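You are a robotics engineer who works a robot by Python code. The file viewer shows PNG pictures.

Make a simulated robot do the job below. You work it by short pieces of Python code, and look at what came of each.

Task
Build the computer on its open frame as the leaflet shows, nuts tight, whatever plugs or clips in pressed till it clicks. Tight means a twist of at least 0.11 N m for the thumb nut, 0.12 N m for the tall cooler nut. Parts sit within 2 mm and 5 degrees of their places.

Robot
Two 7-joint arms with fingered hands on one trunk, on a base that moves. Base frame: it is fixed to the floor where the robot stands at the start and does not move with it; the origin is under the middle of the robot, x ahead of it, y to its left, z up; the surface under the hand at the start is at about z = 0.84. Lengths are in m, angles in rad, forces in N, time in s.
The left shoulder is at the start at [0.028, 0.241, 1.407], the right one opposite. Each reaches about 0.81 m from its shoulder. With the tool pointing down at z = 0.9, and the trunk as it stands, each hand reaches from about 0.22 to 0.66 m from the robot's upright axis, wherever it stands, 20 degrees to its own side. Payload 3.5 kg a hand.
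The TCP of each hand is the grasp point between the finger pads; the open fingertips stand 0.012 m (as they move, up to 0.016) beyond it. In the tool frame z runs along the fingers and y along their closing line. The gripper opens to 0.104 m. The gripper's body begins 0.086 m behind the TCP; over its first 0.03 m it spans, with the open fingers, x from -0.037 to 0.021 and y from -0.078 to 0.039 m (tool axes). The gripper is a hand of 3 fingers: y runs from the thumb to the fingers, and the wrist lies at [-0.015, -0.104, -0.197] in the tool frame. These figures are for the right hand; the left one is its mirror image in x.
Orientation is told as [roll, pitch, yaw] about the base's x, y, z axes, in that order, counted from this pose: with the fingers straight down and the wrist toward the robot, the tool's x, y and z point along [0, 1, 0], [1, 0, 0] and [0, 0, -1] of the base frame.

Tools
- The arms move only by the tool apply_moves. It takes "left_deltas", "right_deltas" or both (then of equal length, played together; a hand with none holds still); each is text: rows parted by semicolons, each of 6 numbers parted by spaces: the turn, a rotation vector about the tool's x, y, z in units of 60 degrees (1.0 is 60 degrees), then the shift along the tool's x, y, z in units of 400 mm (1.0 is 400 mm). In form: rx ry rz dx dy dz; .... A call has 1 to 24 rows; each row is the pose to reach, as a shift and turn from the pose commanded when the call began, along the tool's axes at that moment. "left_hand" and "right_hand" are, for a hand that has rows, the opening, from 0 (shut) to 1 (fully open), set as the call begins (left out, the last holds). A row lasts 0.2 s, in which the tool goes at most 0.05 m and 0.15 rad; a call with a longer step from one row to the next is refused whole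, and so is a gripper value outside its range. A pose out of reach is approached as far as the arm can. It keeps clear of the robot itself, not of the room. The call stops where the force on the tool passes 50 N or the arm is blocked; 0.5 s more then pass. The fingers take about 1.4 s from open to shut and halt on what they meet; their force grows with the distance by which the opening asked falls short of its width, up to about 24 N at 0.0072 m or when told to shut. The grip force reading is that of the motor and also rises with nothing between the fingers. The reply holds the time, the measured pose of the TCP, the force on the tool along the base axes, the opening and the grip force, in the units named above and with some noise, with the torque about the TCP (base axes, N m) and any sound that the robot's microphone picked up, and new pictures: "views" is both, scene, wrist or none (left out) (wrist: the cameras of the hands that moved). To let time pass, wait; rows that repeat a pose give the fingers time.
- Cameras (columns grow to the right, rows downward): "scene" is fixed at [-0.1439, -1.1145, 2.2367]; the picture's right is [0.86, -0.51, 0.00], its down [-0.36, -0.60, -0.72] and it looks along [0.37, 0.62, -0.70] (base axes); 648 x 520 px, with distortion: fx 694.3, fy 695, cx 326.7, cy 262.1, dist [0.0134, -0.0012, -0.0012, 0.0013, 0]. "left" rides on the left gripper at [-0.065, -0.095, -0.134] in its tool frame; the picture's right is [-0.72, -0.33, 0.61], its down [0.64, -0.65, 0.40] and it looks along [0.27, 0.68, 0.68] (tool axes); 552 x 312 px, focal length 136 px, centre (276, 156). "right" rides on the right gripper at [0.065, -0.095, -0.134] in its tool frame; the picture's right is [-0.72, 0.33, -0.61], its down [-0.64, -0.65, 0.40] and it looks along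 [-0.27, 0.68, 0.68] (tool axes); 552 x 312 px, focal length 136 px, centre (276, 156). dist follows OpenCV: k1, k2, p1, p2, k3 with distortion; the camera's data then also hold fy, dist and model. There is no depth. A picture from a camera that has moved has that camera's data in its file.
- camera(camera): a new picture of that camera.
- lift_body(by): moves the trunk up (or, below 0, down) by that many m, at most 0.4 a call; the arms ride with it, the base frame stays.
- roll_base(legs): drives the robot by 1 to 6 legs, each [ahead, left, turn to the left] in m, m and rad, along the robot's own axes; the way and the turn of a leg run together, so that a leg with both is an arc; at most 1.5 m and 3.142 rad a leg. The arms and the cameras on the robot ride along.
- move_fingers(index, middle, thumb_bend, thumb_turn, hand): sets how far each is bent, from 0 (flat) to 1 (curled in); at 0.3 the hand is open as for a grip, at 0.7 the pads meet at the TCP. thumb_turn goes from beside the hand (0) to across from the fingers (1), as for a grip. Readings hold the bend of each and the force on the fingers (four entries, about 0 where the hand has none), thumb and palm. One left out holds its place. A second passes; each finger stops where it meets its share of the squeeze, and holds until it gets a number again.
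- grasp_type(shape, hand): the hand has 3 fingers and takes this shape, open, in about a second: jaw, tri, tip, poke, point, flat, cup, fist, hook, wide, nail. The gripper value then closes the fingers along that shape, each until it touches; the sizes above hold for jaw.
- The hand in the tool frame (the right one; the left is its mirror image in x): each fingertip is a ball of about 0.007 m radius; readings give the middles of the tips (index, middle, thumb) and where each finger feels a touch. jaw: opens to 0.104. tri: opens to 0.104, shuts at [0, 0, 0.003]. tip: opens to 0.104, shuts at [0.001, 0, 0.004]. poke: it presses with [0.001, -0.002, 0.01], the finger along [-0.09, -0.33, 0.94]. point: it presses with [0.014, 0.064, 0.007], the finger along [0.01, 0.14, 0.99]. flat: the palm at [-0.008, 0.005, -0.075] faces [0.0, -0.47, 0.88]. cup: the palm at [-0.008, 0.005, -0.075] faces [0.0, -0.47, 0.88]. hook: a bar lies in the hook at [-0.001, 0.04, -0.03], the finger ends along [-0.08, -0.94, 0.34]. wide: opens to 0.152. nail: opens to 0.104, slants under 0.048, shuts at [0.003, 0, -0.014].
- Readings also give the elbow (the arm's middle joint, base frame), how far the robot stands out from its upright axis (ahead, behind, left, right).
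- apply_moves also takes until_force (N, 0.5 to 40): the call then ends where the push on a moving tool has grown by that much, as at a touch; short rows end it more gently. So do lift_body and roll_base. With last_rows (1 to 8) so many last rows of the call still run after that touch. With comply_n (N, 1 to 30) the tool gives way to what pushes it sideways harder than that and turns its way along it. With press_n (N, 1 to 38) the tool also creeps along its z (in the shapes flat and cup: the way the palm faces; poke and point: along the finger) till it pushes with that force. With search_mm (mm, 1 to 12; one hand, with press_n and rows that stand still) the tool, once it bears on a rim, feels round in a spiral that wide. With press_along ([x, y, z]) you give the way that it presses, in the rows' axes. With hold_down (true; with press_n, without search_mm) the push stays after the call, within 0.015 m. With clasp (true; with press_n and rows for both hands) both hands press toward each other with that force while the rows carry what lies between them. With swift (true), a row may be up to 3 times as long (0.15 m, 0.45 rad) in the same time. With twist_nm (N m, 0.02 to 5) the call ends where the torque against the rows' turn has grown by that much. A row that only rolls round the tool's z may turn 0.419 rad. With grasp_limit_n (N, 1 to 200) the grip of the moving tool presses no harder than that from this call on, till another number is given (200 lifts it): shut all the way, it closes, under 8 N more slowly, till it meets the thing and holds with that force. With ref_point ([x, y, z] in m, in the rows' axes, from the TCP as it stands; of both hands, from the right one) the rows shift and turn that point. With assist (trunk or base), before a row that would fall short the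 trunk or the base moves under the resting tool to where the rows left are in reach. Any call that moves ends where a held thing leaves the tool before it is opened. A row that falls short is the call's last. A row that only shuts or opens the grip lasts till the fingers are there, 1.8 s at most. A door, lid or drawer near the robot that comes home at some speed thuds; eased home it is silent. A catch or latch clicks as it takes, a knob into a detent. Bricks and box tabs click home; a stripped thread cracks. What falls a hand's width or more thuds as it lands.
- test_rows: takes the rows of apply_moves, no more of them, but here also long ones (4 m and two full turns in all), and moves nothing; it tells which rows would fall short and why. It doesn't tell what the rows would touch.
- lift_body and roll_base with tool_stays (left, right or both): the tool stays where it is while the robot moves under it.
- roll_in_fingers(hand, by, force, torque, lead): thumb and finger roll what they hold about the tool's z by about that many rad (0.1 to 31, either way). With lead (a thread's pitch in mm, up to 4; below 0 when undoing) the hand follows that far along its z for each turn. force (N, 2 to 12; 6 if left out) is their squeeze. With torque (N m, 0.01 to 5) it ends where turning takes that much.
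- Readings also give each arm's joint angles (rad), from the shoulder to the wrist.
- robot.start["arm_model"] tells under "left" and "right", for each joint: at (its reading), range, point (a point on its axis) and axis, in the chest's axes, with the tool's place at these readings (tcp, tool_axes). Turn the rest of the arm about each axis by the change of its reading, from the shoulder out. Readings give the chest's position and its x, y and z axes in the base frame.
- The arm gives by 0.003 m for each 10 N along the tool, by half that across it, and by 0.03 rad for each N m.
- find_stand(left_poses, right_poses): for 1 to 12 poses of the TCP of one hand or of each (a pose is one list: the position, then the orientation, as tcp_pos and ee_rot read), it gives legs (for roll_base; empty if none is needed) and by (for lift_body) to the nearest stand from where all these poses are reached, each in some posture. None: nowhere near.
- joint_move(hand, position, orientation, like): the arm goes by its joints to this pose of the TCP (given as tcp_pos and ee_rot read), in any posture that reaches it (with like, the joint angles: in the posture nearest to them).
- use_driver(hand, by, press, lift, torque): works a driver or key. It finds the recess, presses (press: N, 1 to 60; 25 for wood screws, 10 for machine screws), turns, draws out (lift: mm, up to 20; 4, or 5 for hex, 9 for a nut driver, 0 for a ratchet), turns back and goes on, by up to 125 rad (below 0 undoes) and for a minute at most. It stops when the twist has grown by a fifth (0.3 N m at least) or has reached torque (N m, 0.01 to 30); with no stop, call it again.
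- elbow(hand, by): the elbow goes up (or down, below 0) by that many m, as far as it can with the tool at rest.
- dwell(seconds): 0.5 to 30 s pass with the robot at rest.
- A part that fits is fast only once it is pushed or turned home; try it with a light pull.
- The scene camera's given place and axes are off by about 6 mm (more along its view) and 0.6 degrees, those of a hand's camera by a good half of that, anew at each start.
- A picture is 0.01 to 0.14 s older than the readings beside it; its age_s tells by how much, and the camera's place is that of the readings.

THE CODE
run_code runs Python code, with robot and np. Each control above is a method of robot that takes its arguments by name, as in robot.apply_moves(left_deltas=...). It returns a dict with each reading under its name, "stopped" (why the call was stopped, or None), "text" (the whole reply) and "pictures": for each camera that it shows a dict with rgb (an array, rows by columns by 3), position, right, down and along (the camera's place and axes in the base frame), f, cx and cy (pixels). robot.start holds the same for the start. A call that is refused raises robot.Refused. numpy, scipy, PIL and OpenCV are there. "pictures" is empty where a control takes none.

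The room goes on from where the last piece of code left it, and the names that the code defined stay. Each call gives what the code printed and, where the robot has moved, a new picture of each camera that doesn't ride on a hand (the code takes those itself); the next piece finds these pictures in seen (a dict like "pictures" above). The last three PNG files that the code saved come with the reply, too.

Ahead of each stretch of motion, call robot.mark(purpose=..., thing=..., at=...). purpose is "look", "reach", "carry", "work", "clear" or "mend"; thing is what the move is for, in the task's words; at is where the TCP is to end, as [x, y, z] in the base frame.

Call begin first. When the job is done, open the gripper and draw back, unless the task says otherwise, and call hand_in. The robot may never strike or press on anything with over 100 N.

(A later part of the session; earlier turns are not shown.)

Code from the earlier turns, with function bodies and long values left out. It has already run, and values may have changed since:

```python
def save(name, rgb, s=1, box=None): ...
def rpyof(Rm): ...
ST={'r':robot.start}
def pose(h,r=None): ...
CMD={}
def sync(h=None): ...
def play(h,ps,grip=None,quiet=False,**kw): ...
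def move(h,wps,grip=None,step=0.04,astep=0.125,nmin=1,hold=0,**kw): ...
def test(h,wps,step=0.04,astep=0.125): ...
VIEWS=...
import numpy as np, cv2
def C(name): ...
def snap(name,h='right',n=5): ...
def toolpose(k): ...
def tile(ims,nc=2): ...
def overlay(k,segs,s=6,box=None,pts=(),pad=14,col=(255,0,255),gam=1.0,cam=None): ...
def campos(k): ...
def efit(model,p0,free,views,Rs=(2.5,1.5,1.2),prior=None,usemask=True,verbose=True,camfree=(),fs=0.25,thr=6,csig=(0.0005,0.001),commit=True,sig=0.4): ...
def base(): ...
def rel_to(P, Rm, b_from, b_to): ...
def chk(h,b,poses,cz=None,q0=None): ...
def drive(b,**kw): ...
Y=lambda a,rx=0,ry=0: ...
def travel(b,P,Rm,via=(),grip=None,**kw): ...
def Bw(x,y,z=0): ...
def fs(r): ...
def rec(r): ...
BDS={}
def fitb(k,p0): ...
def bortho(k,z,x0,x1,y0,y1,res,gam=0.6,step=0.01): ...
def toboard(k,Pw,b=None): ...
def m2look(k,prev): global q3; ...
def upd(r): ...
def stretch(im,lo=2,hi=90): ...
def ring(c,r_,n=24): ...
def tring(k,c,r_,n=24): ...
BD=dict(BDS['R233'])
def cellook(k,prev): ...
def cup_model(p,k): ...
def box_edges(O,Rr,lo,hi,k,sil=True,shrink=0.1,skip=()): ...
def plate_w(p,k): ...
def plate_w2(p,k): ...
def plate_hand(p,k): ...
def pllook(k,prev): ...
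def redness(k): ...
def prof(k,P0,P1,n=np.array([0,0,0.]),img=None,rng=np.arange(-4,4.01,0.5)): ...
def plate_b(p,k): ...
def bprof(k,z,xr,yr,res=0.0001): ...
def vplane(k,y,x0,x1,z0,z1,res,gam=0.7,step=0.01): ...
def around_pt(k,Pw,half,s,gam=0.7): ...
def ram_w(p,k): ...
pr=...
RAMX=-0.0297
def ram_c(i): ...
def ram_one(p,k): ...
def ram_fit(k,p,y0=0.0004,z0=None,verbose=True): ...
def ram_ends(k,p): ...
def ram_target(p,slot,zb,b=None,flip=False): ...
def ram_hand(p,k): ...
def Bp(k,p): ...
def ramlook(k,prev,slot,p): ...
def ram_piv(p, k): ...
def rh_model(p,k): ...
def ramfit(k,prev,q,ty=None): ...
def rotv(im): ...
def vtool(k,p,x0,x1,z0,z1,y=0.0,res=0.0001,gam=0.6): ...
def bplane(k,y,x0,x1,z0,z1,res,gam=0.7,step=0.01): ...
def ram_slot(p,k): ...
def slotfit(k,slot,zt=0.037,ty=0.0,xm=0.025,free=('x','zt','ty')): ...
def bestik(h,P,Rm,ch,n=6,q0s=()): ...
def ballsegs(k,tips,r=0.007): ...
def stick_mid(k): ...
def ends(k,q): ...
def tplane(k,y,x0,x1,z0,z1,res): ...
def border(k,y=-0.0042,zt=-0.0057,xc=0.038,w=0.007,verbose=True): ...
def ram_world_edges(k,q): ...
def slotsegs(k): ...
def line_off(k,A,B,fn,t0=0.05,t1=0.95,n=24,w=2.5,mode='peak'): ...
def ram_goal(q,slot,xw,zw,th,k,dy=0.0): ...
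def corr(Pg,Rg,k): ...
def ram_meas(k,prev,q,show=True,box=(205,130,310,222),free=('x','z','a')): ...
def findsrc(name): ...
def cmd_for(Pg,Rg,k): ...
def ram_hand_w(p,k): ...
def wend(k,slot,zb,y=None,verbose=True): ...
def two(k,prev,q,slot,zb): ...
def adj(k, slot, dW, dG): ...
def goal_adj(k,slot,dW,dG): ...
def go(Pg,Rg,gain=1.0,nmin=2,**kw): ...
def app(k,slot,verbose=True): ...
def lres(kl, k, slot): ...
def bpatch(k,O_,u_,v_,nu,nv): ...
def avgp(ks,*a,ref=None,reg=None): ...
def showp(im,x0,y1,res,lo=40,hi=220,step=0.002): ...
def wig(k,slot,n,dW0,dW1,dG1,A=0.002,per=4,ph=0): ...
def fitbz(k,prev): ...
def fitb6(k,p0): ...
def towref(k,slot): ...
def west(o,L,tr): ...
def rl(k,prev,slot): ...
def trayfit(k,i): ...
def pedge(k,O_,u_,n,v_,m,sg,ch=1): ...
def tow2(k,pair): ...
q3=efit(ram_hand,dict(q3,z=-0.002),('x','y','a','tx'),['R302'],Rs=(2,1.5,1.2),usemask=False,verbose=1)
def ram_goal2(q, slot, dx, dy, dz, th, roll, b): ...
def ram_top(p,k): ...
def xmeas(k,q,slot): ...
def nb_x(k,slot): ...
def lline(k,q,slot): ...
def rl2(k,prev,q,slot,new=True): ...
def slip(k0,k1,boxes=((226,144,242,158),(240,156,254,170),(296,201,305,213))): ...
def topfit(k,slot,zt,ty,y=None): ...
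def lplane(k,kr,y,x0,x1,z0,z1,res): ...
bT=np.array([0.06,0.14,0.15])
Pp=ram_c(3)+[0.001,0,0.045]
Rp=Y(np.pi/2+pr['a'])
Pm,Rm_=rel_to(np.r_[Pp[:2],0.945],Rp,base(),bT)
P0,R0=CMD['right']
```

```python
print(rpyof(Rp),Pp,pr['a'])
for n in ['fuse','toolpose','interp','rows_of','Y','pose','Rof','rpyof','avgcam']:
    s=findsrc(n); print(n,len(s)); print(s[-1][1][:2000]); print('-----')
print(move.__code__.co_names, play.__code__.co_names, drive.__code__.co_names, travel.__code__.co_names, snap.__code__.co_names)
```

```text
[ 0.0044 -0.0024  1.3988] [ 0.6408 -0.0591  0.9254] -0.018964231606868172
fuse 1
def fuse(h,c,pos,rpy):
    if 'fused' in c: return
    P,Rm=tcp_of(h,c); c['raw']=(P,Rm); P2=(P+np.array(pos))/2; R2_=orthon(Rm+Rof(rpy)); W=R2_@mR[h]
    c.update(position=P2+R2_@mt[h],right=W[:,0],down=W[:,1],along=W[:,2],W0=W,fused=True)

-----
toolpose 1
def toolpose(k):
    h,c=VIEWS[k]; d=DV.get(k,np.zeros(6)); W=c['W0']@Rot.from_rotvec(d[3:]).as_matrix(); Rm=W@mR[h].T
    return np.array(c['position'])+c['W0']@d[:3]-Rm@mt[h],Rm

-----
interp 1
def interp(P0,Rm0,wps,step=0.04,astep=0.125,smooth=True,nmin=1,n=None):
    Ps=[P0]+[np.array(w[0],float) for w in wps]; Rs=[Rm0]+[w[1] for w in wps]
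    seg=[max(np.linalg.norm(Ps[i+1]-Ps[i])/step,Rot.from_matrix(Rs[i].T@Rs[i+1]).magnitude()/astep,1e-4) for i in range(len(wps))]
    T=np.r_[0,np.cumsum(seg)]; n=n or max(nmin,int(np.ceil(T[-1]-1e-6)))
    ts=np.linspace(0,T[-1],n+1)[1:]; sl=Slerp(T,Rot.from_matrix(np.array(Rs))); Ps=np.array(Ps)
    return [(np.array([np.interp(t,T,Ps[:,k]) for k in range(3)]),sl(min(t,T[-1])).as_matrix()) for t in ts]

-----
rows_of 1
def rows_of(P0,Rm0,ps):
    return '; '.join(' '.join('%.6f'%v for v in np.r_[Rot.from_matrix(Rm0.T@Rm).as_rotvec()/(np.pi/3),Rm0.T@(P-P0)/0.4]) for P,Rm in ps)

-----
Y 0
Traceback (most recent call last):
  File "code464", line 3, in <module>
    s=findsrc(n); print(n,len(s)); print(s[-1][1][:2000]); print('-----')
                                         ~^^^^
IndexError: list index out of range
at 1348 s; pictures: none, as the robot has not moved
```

```python
import types,dis
for n,f in list(globals().items()):
    if isinstance(f,types.FunctionType):
        g=[i.argval for i in dis.get_instructions(f) if i.opname=='STORE_GLOBAL']
        if g: print(n,g)
for n in ['pose','Rof','rpyof','avgcam','legs_to','brief1','tcp_of','orthon','base']:
    s=findsrc(n); print(n,len(s)); 
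    if s: print(s[-1][1][:1500]); print('-----')
print(Y(1.552),Rp,rpyof(Y(1.552)), Rp is CMD['right'][1])
print(rpyof(VIEWS['R317'][1]['raw'][1]))
```

```text
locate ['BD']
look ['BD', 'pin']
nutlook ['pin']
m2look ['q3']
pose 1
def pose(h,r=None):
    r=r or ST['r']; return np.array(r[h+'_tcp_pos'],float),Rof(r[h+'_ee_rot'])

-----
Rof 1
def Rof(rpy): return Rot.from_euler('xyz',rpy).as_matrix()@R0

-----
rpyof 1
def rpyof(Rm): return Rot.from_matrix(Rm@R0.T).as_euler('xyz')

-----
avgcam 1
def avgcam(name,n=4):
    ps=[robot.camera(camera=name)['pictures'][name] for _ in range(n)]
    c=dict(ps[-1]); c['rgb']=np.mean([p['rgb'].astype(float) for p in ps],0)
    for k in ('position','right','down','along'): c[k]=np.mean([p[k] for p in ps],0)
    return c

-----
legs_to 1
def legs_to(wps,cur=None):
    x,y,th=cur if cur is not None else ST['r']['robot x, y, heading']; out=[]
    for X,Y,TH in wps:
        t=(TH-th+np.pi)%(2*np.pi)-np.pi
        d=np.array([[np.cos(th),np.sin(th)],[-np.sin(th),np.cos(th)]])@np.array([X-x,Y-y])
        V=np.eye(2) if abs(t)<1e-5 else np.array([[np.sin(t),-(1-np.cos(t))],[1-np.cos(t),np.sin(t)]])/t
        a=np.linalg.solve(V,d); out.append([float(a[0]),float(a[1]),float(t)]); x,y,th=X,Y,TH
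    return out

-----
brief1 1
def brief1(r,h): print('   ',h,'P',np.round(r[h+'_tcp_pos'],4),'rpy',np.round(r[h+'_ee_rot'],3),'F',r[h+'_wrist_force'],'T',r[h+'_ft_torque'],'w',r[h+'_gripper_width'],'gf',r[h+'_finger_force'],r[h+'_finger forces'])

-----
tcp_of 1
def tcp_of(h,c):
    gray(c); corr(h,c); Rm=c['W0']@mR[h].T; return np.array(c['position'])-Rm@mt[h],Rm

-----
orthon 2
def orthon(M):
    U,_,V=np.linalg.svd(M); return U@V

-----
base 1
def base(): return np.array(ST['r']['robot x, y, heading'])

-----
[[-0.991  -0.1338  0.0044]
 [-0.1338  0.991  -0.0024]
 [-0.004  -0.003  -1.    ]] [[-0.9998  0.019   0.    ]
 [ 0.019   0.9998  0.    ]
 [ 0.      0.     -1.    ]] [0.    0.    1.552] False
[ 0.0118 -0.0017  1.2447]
at 1348 s; pictures: none, as the robot has not moved
```

```python
R0=np.array([[0,1,0],[1,0,0],[0,0,-1.]])
print(Y(0), rpyof(Rp))
CMD['right']=(CMD['right'][0],pose('right')[1]); sync('left'); print(CMD['right'][0],rpyof(CMD['right'][1]))
snap('R317'); print(rpyof(toolpose('R317')[1]))
pt=trayfit('R317',3)
# names used as globals by helpers (do not overwrite)
used=set()
for n,f in list(globals().items()):
    if isinstance(f,types.FunctionType) and f.__globals__ is globals():
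        def walk(co):
            for i in dis.get_instructions(co):
                if i.opname=='LOAD_GLOBAL': used.add(i.argval)
            for c_ in co.co_consts:
                if isinstance(c_,types.CodeType): walk(c_)
        walk(f.__code__)
import builtins
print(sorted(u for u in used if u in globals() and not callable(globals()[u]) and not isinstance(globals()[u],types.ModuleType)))
```

```text
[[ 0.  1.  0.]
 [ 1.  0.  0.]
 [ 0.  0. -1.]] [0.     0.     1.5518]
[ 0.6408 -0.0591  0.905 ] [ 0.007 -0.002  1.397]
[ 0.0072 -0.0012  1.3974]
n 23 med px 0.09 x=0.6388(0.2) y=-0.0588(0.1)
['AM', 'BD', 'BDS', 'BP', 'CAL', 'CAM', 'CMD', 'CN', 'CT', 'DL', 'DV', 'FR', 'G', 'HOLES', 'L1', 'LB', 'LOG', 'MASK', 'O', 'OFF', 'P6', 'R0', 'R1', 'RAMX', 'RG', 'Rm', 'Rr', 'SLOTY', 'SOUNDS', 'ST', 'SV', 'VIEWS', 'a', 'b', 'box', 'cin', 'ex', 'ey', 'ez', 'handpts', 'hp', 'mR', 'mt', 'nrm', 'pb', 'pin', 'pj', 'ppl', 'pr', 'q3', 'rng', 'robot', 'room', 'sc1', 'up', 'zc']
at 1348 s; pictures: a.png
```

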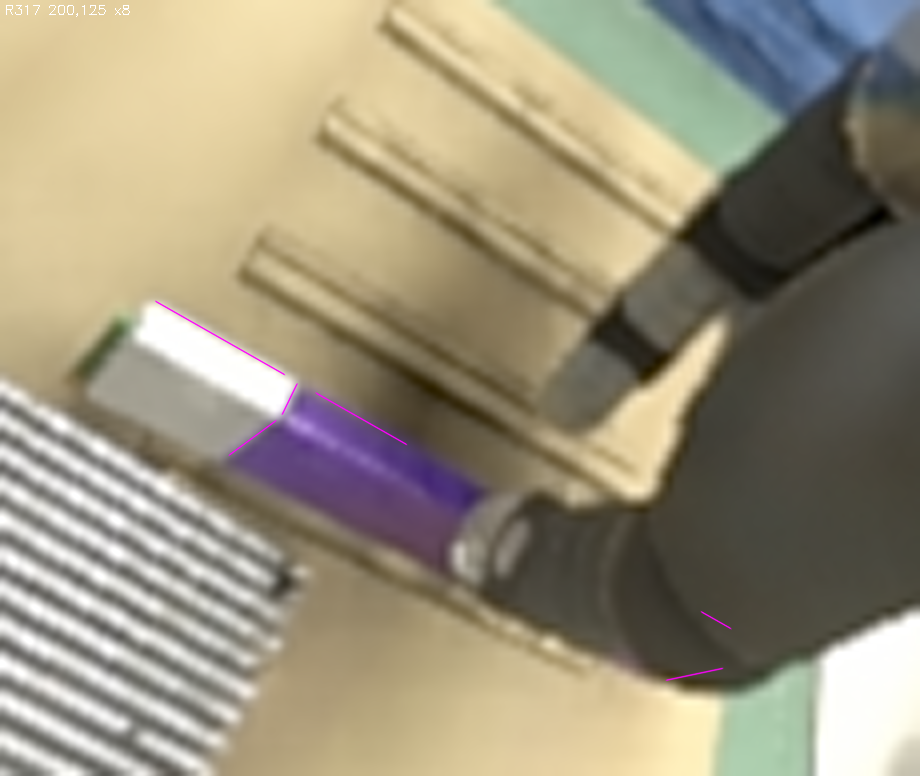

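```python
Pg=np.array([pt['x']+0.001,pt['y']+0.0003,0.8805])
r=move('right',[(Pg+[0,0,0.0135],Rp),(Pg,Rp)],step=0.012,astep=0.08,until_force=5)
snap('R318'); pt2=trayfit('R318',3); print(toolpose('R318')[0]); fs(r)
```

```text
t 1349.8 stop: None | P [ 0.6388 -0.0584  0.8796] rpy [0.    0.001 1.548] F [0.5, 0.3, 0.1] T [-0.02, -0.04, 0.01] w 0.0157 gf 0.0 [0.0, 0.0, 0.0, 0.0, 0.0, 0.0]
    right joints allow a turn about the tool's z of : [3.491, -0.175]
n 27 med px 0.056 x=0.6391(0.2) y=-0.0583(0.1)
[ 0.6391 -0.0578  0.8797]
   tips [[0.1, 14.9, 4.0], [-9.0, -4.1, -47.2], [0.4, -16.0, 3.1]] T [-0.02, -0.04, 0.01] touch []
at 1350 s; pictures: scene, a.png
```

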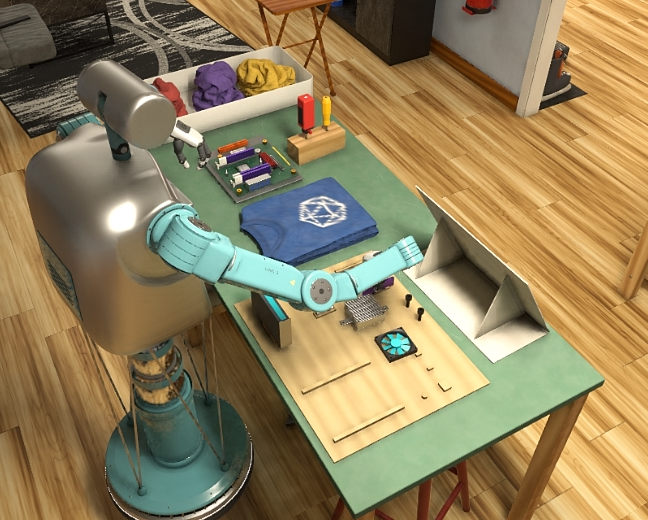

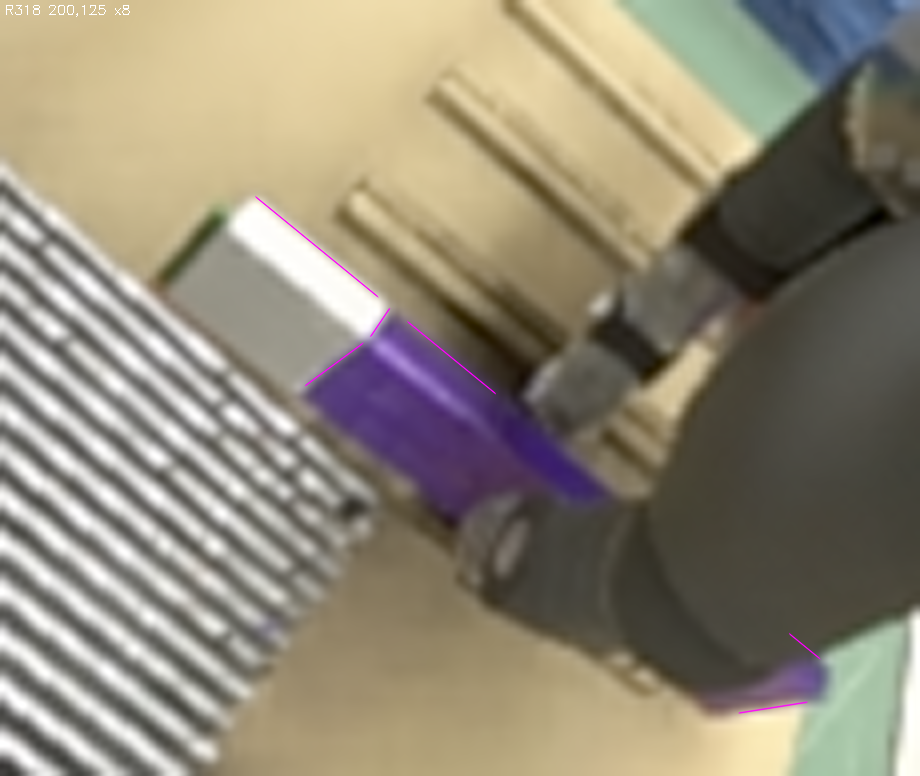

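```python
r=move('right',[CMD['right']],grip=0,grasp_limit_n=12,hold=3); fs(r)
snap('R319')
robot.mark(purpose="carry",thing="memory stick",at=list(np.round(Bw(RAMX,0.0688,0.05),3)))
Pc,Rc=CMD['right']
r=move('right',[(Pc+[0,0,0.02],Rc),(Pc+[-0.005,0.01,0.07],Rc)],step=0.02)
snap('R320')
q4=efit(ram_hand,dict(q3,x=0.0,z=-0.0025),('x','y','a','tx'),['R320'],Rs=(2,1.5,1.2),usemask=False)
save('a.png',overlay('R320',ram_hand(q4,'R320'),s=8,box=(200,125,315,222),gam=0.7)); print(slip('R319','R320'))
```

```text
t 1351.8 stop: None | P [ 0.6387 -0.0583  0.8794] rpy [0.    0.    1.547] F [0.6, 0.5, -0.6] T [0.01, -0.04, -0.01] w 0.0056 gf 12.0 [10.4, 0.1, 0.1, 0.1, 10.0, 0.1]
    left_mean force : [0.09, -0.03, 0.31]
    right_mean force : [0.14, 0.23, 0.04]
    right_touch : [[0.0023, 0.0021, 0.0037], None, [0.0014, -0.0052, 0.0016]]
    right joints allow a turn about the tool's z of : [3.491, -0.175]
   tips [[1.9, 5.6, 4.2], [-8.9, -3.0, -57.4], [0.1, -9.9, 1.4]] T [0.01, -0.04, -0.01] touch [[2.3, 2.1, 3.7], None, [1.4, -5.2, 1.6]]
t 1353.1 stop: None | P [ 0.6333 -0.0469  0.9494] rpy [0.    0.    1.547] F [0.2, 0.0, -0.8] T [0.01, -0.01, 0.0] w 0.0056 gf 12.5 [10.4, 0.1, 0.0, 0.0, 10.5, 0.0]
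    right_touch : [[0.0021, 0.0016, 0.0046], None, [0.0014, -0.0057, 0.0021]]
    right joints allow a turn about the tool's z of : [3.84, -0.524]
n 32 med px 0.14 x=0.0008(0.2) y=-0.0009(0.3) a=-0.0407(4.1) tx=-0.0535(18.7)
[[-2.5, 4.0], [-1.25, 3.375], [1.0, -3.125]]
at 1353 s; pictures: scene, a.png
```

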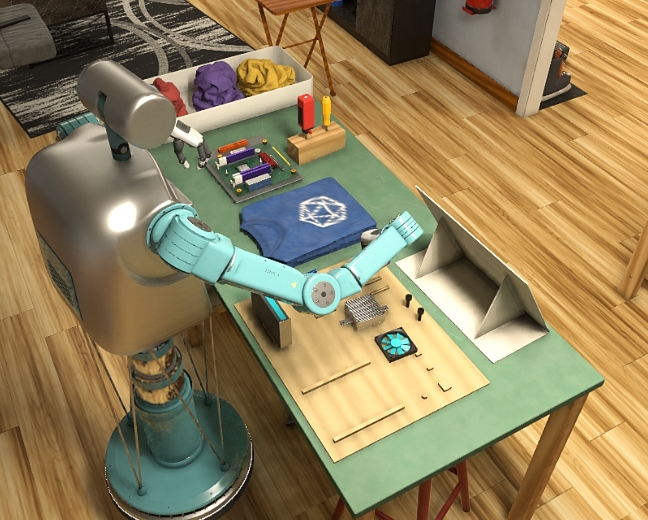

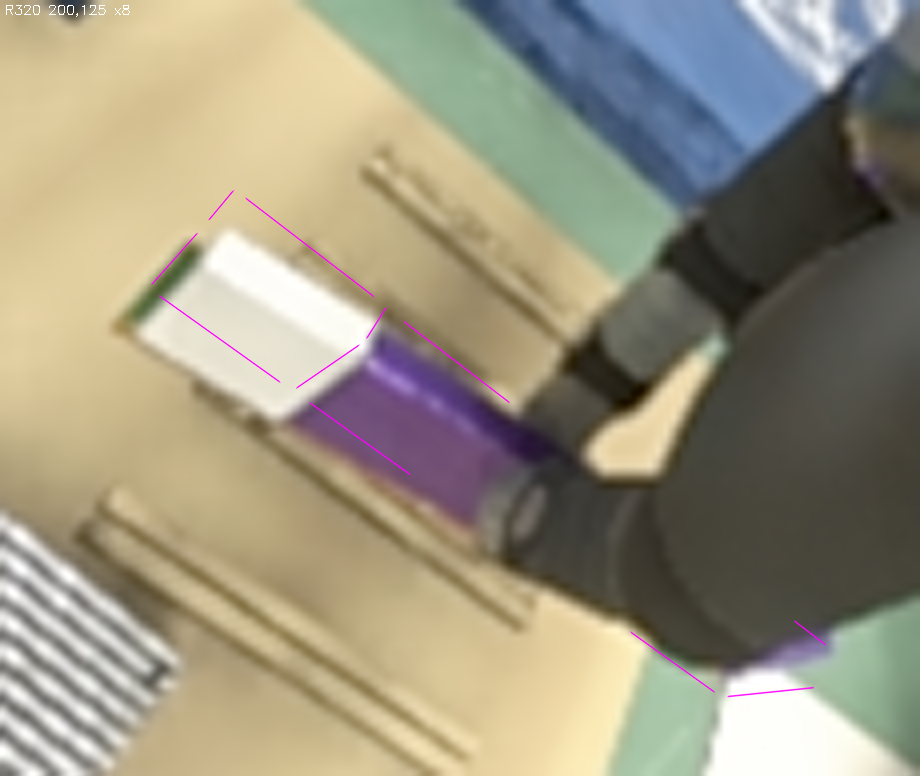

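```python
for k in ['R301','R302','R319','R320']: print(k,VIEWS[k][1]['reading']['right_fingertips'],VIEWS[k][1]['reading'].get('right_touch'),VIEWS[k][1]['reading']['right_bend'])
ims=[]
for a0,tx0 in [(-0.11,0.18),(-0.11,0.1)]:
    qq=efit(ram_hand,dict(q3,x=0.0,y=-0.002,z=-0.002,a=a0,tx=tx0),('x','y','a','tx','ty'),['R320'],Rs=(3,2,1.5,1.2),usemask=False)
    ims.append(overlay('R320',ram_hand(qq,'R320'),s=7,box=(200,135,315,222),gam=0.7))
save('a.png',tile(ims))
```

```text
R301 [[0.0013, 0.0074, 0.0037], [-0.0093, -0.0025, -0.0497], [0.0001, -0.0091, 0.0027]] [[0.0023, 0.0033, 0.0034], None, [-0.0001, -0.0046, 0.0031]] [0.69, 0.94, 0.68, 1.0]
R302 [[0.0014, 0.0068, 0.0039], [-0.0083, -0.0024, -0.0583], [0.0001, -0.0091, 0.0027]] [[0.001, 0.0034, 0.0031], None, [-0.0002, -0.0041, 0.0029]] [0.7, 1.0, 0.68, 1.0]
R319 [[0.0019, 0.0056, 0.0042], [-0.0089, -0.003, -0.0574], [0.0001, -0.0099, 0.0014]] [[0.0023, 0.0021, 0.0037], None, [0.0014, -0.0052, 0.0016]] [0.7, 0.99, 0.67, 1.0]
R320 [[0.0019, 0.0056, 0.0042], [-0.009, -0.0019, -0.0581], [0.0001, -0.0098, 0.0025]] [[0.0021, 0.0016, 0.0046], None, [0.0014, -0.0057, 0.0021]] [0.7, 1.0, 0.67, 1.0]
n 58 med px 0.186 x=0.0014(0.2) y=-0.0014(0.3) a=-0.1614(3.3) tx=0.1877(12.9) ty=0.0834(8.6)
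n 58 med px 0.15 x=0.0004(0.2) y=-0.0012(0.3) a=-0.1375(4.0) tx=0.0370(9.6) ty=0.0309(10.6)
at 1353 s; pictures: a.png
```

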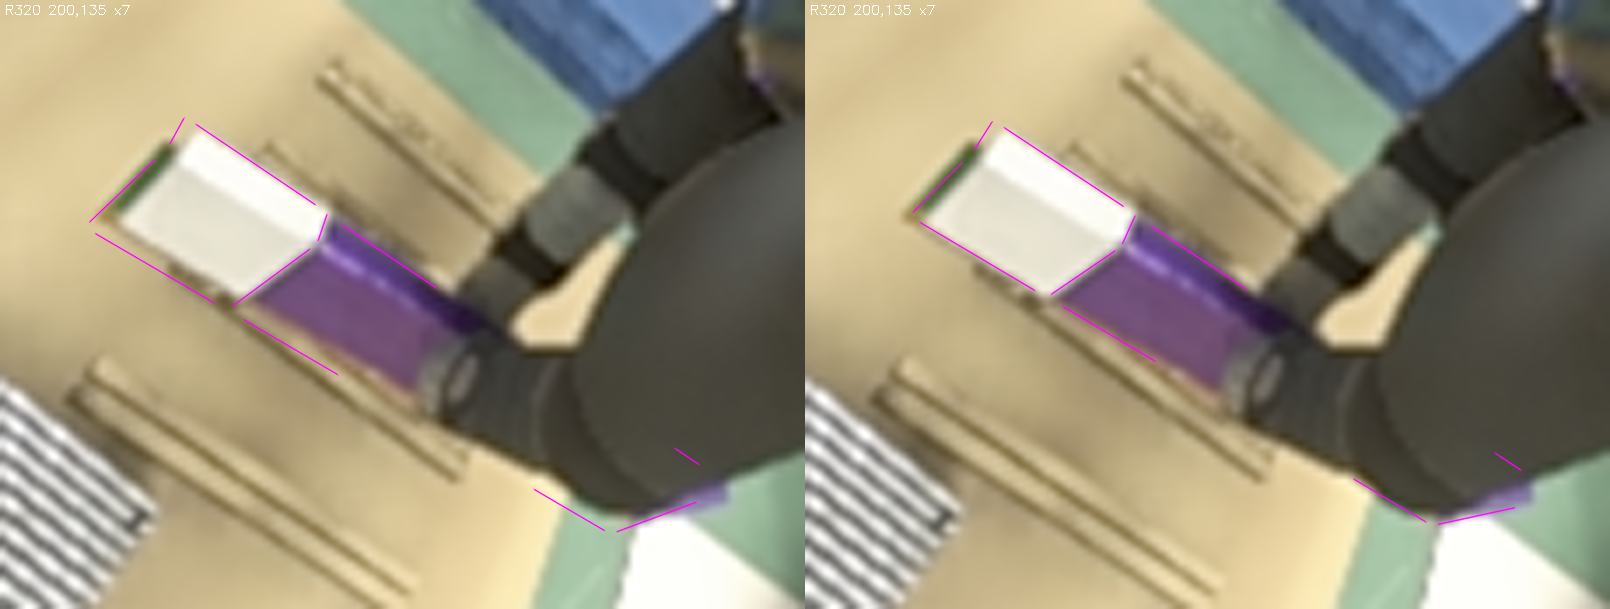

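```python
q4=efit(ram_hand,dict(qq,ty=0),('x','y','a','tx'),['R320'],Rs=(1.5,1.2,1.0),usemask=False,verbose=2)
save('a.png',overlay('R320',ram_hand(q4,'R320'),s=10,box=(200,135,315,222),gam=0.7))
bF=np.array([0.04,0.655,0.22])
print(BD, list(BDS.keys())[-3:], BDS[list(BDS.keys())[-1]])
Pgl,Rgl=ram_goal2(q4,3,0.001,0.0008,0.005,0.02,0.10,BD); print(Pgl,rpyof(Rgl))
chk('right',bF,[(np.r_[Pgl[:2],0.95],Rgl),(Pgl,Rgl)])
print(findsrc('lline')[-1][1]); print(findsrc('ends')[-1][1]); print(findsrc('ram_top')[-1][1]); print(findsrc('xmeas')[-1][1]); print(findsrc('nb_x')[-1][1])
```

```text
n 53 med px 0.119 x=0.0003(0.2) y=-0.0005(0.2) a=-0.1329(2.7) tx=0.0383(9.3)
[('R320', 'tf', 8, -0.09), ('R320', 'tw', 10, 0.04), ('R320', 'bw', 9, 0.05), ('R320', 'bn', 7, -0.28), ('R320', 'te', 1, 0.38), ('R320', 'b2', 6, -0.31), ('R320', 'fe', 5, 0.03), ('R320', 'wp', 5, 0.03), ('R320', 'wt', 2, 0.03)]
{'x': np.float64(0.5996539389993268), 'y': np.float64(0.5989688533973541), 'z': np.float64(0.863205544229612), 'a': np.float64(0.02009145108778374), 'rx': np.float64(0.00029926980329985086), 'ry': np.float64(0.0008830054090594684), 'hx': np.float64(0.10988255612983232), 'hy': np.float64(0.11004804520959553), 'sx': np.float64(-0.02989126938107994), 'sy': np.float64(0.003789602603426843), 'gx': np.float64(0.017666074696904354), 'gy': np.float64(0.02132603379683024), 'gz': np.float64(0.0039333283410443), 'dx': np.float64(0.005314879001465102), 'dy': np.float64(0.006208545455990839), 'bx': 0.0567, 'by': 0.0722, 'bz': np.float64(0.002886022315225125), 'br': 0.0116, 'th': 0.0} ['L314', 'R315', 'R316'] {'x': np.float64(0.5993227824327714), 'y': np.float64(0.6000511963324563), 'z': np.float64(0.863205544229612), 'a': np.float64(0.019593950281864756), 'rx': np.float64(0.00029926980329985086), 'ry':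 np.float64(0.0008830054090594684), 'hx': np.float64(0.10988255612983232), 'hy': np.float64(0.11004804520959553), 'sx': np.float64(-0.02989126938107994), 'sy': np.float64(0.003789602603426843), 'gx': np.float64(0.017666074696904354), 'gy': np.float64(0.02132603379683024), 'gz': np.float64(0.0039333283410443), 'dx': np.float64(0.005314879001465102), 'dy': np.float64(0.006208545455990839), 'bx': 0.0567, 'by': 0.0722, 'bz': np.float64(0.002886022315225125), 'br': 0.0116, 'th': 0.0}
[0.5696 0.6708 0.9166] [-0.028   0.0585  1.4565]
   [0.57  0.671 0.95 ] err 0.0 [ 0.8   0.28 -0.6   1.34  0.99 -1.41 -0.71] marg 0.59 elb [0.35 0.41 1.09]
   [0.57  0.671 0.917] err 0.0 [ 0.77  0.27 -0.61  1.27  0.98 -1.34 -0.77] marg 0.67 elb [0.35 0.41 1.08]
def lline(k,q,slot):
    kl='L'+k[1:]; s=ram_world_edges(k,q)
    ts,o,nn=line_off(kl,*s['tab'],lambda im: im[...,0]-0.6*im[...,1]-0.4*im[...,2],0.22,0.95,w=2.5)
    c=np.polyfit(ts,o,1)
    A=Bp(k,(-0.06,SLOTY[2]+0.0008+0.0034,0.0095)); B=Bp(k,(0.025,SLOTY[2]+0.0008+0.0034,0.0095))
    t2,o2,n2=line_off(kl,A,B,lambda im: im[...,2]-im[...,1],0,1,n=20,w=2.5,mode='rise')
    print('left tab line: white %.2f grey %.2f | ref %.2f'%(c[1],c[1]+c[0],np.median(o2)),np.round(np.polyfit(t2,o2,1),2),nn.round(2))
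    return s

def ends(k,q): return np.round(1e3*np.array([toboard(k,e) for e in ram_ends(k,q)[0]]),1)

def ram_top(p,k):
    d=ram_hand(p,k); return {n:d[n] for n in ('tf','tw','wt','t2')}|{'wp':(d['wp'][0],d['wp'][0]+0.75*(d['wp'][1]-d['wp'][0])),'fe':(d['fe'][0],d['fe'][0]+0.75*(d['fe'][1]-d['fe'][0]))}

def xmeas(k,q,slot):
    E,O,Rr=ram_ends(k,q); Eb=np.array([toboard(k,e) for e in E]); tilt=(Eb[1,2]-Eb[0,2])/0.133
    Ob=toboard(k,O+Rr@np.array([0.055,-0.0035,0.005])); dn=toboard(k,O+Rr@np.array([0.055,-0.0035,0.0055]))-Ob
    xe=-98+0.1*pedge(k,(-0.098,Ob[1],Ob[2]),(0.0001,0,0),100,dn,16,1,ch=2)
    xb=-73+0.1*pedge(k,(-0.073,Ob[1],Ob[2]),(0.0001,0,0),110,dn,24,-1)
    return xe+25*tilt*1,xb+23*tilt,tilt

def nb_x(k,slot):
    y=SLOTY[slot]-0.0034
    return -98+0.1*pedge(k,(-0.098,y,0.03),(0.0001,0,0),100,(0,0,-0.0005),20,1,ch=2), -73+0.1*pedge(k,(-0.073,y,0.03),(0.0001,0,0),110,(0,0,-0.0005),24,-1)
at 1353 s; pictures: a.png
```

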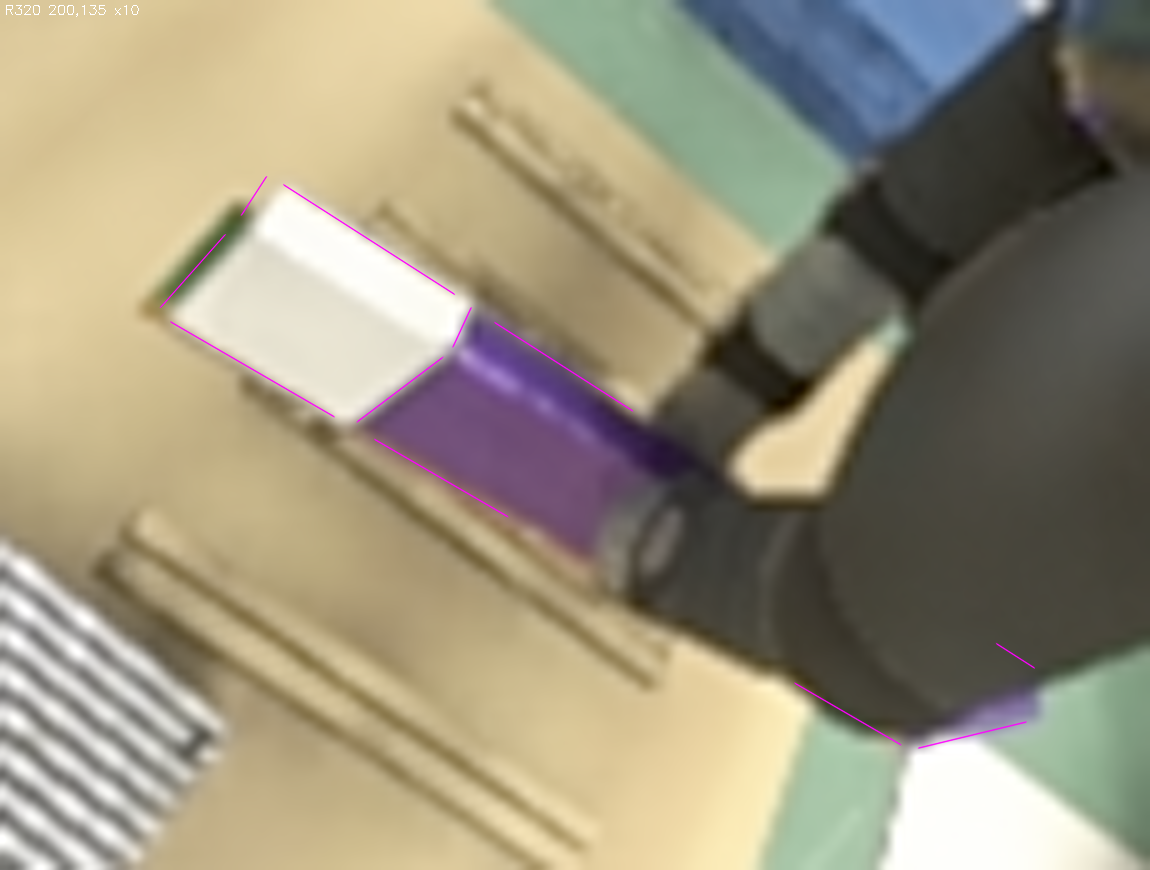

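```python
r=travel(bF,np.r_[Pgl[:2],0.952],Rgl)
snap('R321'); fitb('R321',BDS['R316']); print({k:round(float(BDS['R321'][k]),4) for k in 'xya'}, slip('R320','R321'))
q4b=efit(ram_hand,dict(q4),('x','y','a','tx'),['R321'],Rs=(2,1.5,1.2),usemask=False)
save('a.png',overlay('R321',ram_hand(q4b,'R321'),s=8,box=(190,115,325,222),gam=0.7)); save('c.png',C('R321')['rgb'])
```

```text
base [0.0355, 0.6548, 0.219] stop None
    right P [0.5675 0.672  0.9523] rpy [-0.026  0.061  1.453] F [-0.8, 0.6, 0.2] T [-0.02, 0.0, 0.03] w 0.0065 gf 11.9 [10.2, 0.0, 0.1, 0.1, 10.2, 0.0]
{'x': 0.5998, 'y': 0.5998, 'a': 0.0169} [[1.0, -2.625], [0.5, -2.25], [-1.625, 1.125]]
n 56 med px 0.225 x=0.0008(0.2) y=-0.0008(0.2) a=-0.1043(2.7) tx=0.0866(12.0)
at 1358 s; pictures: scene, a.png, c.png
```

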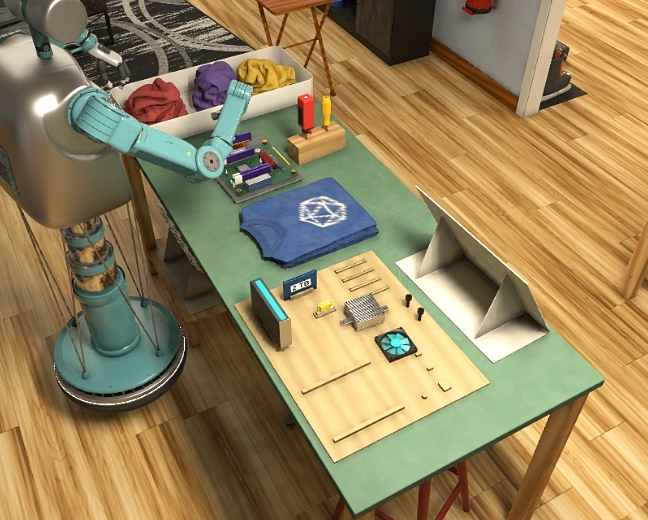

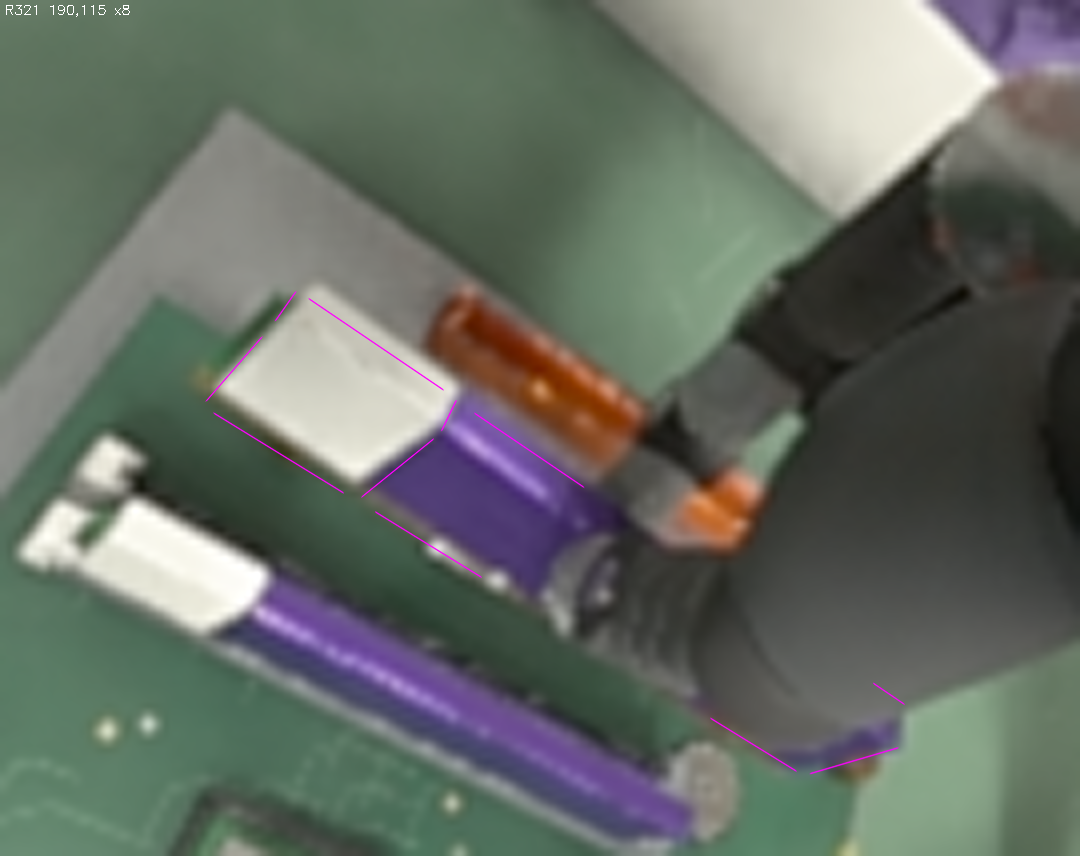

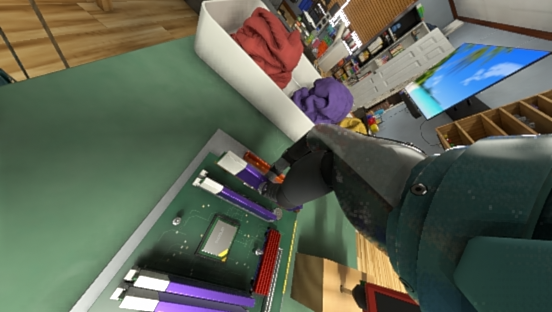

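```python
ims=[]
for a0,tx0 in [(-0.07,0.03),(-0.05,0.0)]:
    qq=efit(ram_hand,dict(q4,a=a0,tx=tx0),('x','y','a','tx'),['R321'],Rs=(1.5,1.2,1.0),usemask=False,verbose=2)
    ims.append(overlay('R321',ram_hand(qq,'R321'),s=7,box=(200,135,315,222),gam=0.7))
save('a.png',tile(ims)); fs(ST['r'])
snap('L321',h='left'); save('b.png',C('L321')['rgb'])
```

```text
n 53 med px 0.102 x=0.0014(0.2) y=0.0003(0.2) a=-0.0745(2.7) tx=0.0694(9.7)
[('R321', 'tf', 4, -0.4), ('R321', 'tw', 10, 0.01), ('R321', 'bw', 9, 0.0), ('R321', 'bn', 7, 0.07), ('R321', 'te', 1, -0.02), ('R321', 'se', 4, -0.83), ('R321', 'b2', 6, -0.18), ('R321', 'fe', 5, 0.33), ('R321', 'wp', 5, 0.19), ('R321', 'wt', 2, 0.04)]
n 57 med px 0.17 x=0.0002(0.2) y=-0.0005(0.2) a=-0.0573(3.4) tx=0.0617(9.9)
[('R321', 'tf', 4, -0.03), ('R321', 'tw', 10, 0.02), ('R321', 'bw', 9, -0.16), ('R321', 'bn', 7, 0.26), ('R321', 'te', 2, 0.63), ('R321', 'se', 5, 0.06), ('R321', 'b2', 6, 0.4), ('R321', 'fe', 5, -0.41), ('R321', 't2', 2, -0.61), ('R321', 'wp', 5, 0.76), ('R321', 'wt', 2, -0.94)]
   tips [[3.3, 5.6, 3.3], [-9.0, -1.9, -58.1], [1.5, -10.2, 1.7]] T [-0.02, 0.0, 0.03] touch [[2.9, 2.2, 3.3], None, [1.9, -5.1, 1.8]]
at 1358 s; pictures: a.png, b.png
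```

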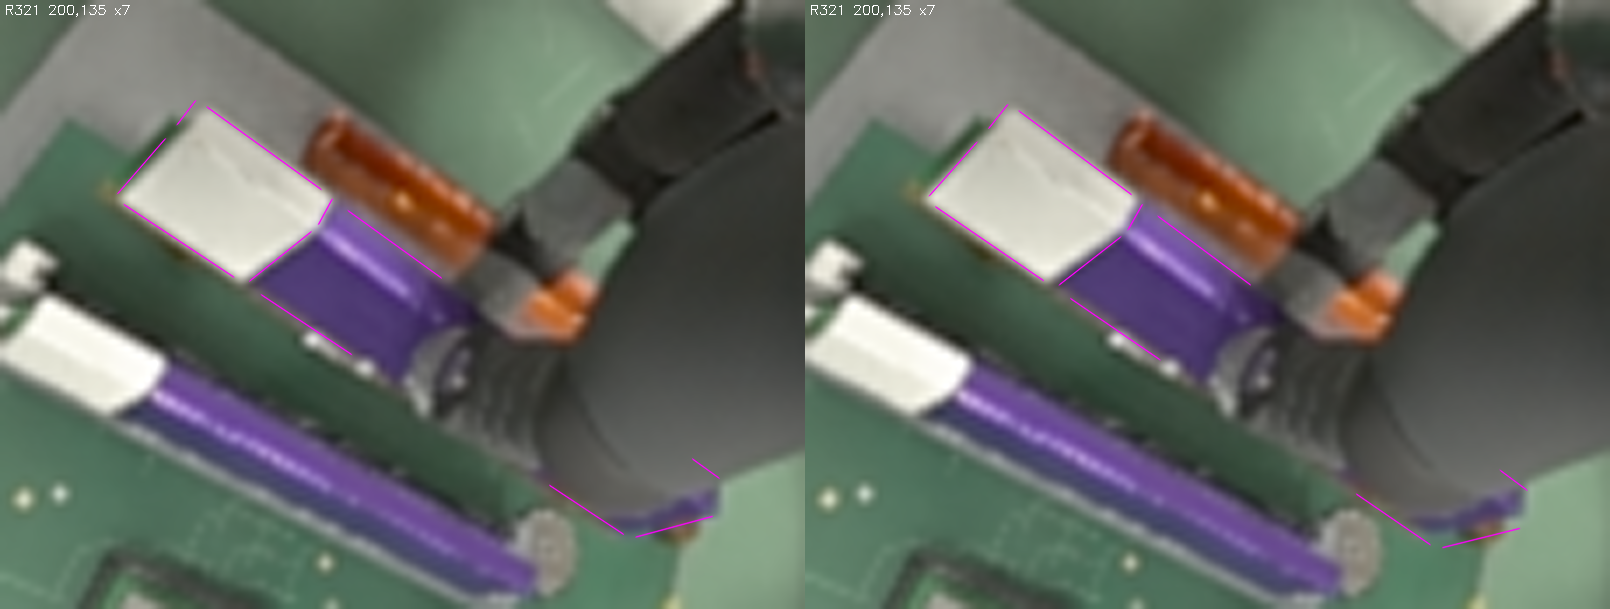

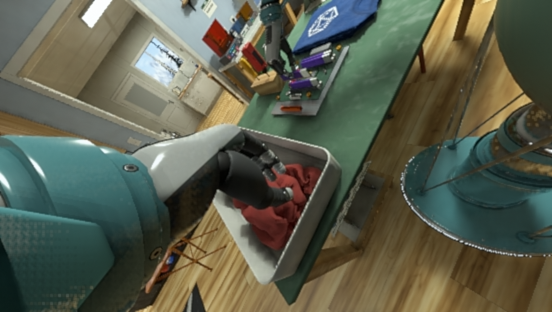

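```python
q4=dict(q4,x=0.0012,y=0.0,a=-0.072,tx=0.06)
Pgl,Rgl=ram_goal2(q4,3,0.001,0.0008,0.005,0.02,0.10,BDS['R321']); print(Pgl,rpyof(Rgl))
r=move('right',[(Pgl+[0,0,0.015],Rgl),(Pgl,Rgl)],step=0.015,astep=0.05,until_force=4); fs(r)
qt=rl2('R322','R321',q4,3); print(slip('R321','R322'))
```

```text
[0.5708 0.6712 0.9167] [-0.0232  0.0384  1.5149]
t 1360.2 stop: None | P [0.5715 0.6683 0.9163] rpy [-0.032  0.036  1.51 ] F [0.5, -0.9, -0.4] T [0.04, -0.01, 0.0] w 0.0065 gf 11.8 [10.1, 0.1, 0.0, 0.1, 10.2, 0.0]
    right_touch : [[0.0029, 0.0011, 0.0032], None, [0.0021, -0.0049, 0.0021]]
    right joints allow a turn about the tool's z of : [2.443, -0.873]
   tips [[3.3, 5.6, 3.3], [-9.0, -1.9, -58.1], [1.5, -10.2, 1.7]] T [0.04, -0.01, 0.0] touch [[2.9, 1.1, 3.2], None, [2.1, -4.9, 2.1]]
n 29 med px 0.094 x=0.0016(0.2) y=0.0002(0.4) ty=0.0083(11.4)
rigid white dy -0.4 dz 2.4 | grey dy -1.1 dz 6.2
refit white dy -0.2 dz 2.9 | grey dy -0.9 dz 5.6
x vs seated: by end 3.6 by border 4.4 tilt 0.020 tower [1.84 1.34 0.01] tcp [-26.7  70.4  52.9]
left tab line: white 0.98 grey -0.25 | ref 1.62 [ 2.65 -0.29] [-0.13 -0.99]
[[-0.125, 0.0], [-0.125, -0.125], [0.5, -0.125]]
at 1360 s; pictures: scene, a.png, b.png
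```

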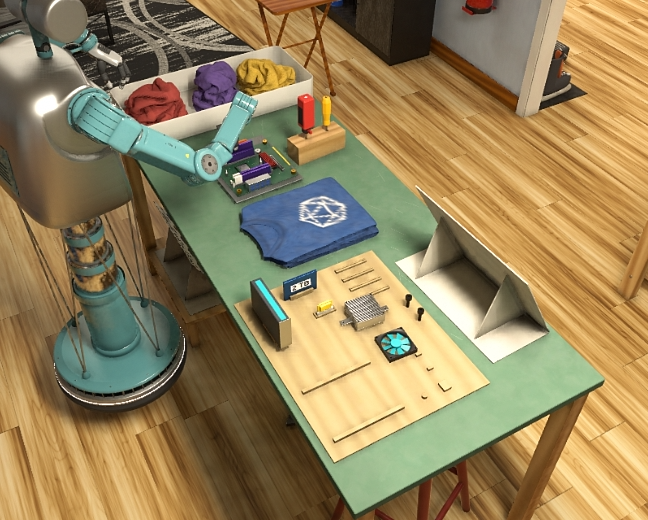

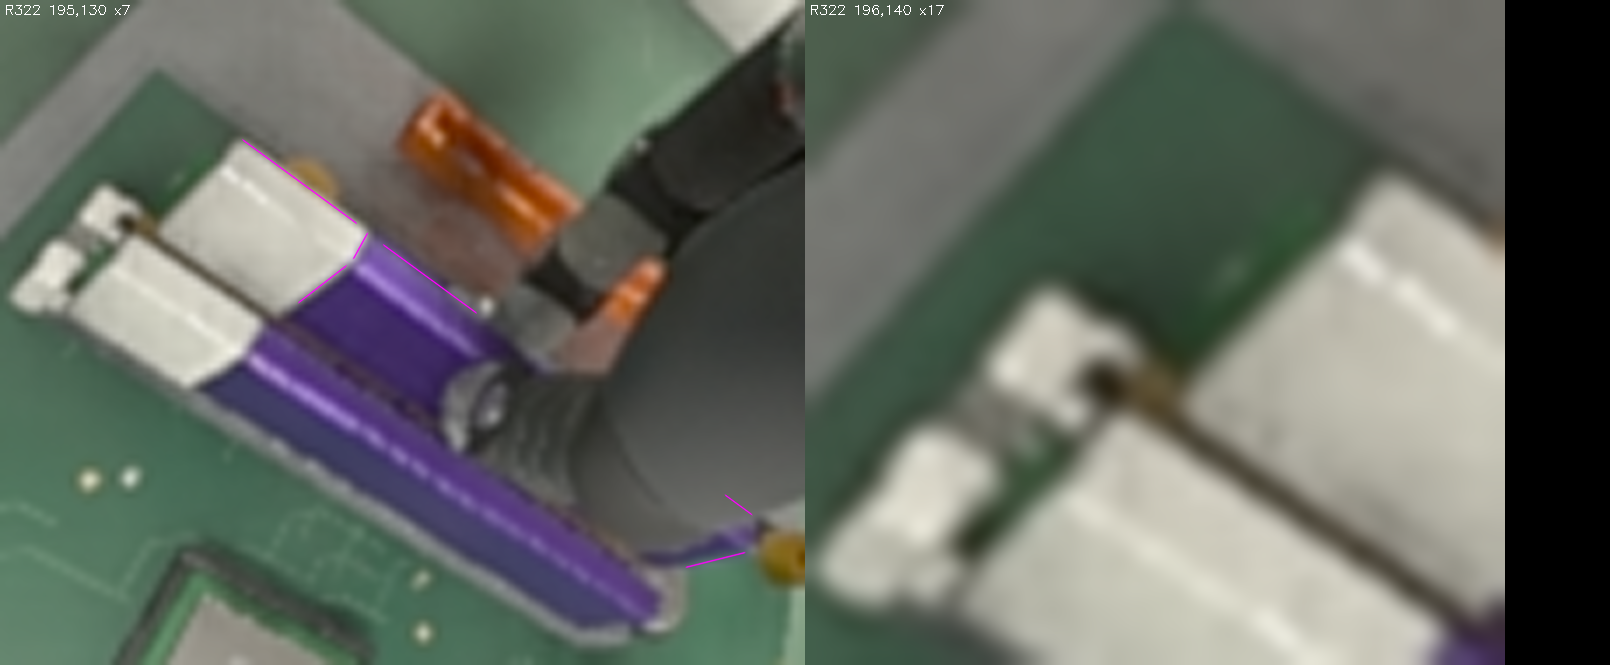

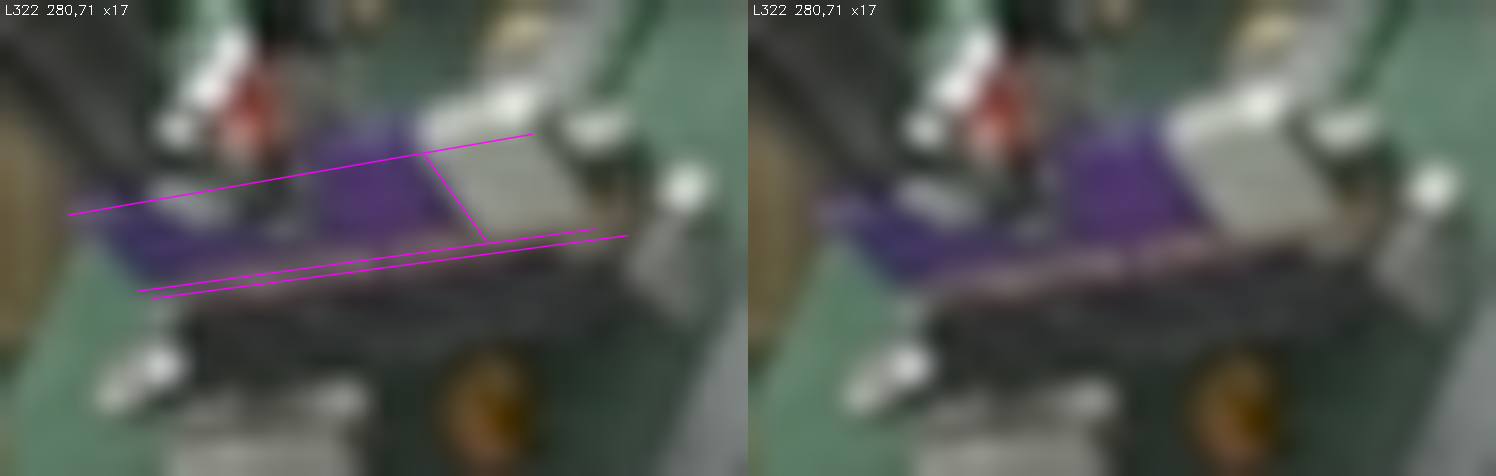

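```python
print(findsrc('bortho')[-1][1]); print(findsrc('ram_ends')[-1][1])
save('a.png',bortho('R322',0.0167,-0.11,-0.075,0.045,0.08,0.00004))
print(toboard('R322',campos('R322') if isinstance(campos('R322'),np.ndarray) else C('R322')['position'])*1e3)
```

```text
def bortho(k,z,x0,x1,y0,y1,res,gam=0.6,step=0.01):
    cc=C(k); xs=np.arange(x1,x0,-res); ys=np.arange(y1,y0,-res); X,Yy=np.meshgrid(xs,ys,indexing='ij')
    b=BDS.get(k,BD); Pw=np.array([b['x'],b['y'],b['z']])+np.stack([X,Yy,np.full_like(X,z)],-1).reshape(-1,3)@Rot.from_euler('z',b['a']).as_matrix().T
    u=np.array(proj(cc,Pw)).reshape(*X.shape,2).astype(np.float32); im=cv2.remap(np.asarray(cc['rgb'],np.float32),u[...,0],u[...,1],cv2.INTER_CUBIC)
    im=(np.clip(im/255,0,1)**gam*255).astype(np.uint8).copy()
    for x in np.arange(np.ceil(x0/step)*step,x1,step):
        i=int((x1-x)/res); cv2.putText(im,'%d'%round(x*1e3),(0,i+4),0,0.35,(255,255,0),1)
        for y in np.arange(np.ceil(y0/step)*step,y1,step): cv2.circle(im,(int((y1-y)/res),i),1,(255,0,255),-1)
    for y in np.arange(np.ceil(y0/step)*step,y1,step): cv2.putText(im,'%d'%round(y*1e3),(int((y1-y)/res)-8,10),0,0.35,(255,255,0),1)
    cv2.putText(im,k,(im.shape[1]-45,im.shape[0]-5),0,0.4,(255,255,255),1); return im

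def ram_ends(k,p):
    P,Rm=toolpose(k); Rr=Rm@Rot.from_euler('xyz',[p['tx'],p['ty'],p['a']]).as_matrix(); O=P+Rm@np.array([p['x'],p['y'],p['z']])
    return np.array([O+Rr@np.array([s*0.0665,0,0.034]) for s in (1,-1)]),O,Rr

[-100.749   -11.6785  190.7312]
at 1360 s; pictures: a.png
```

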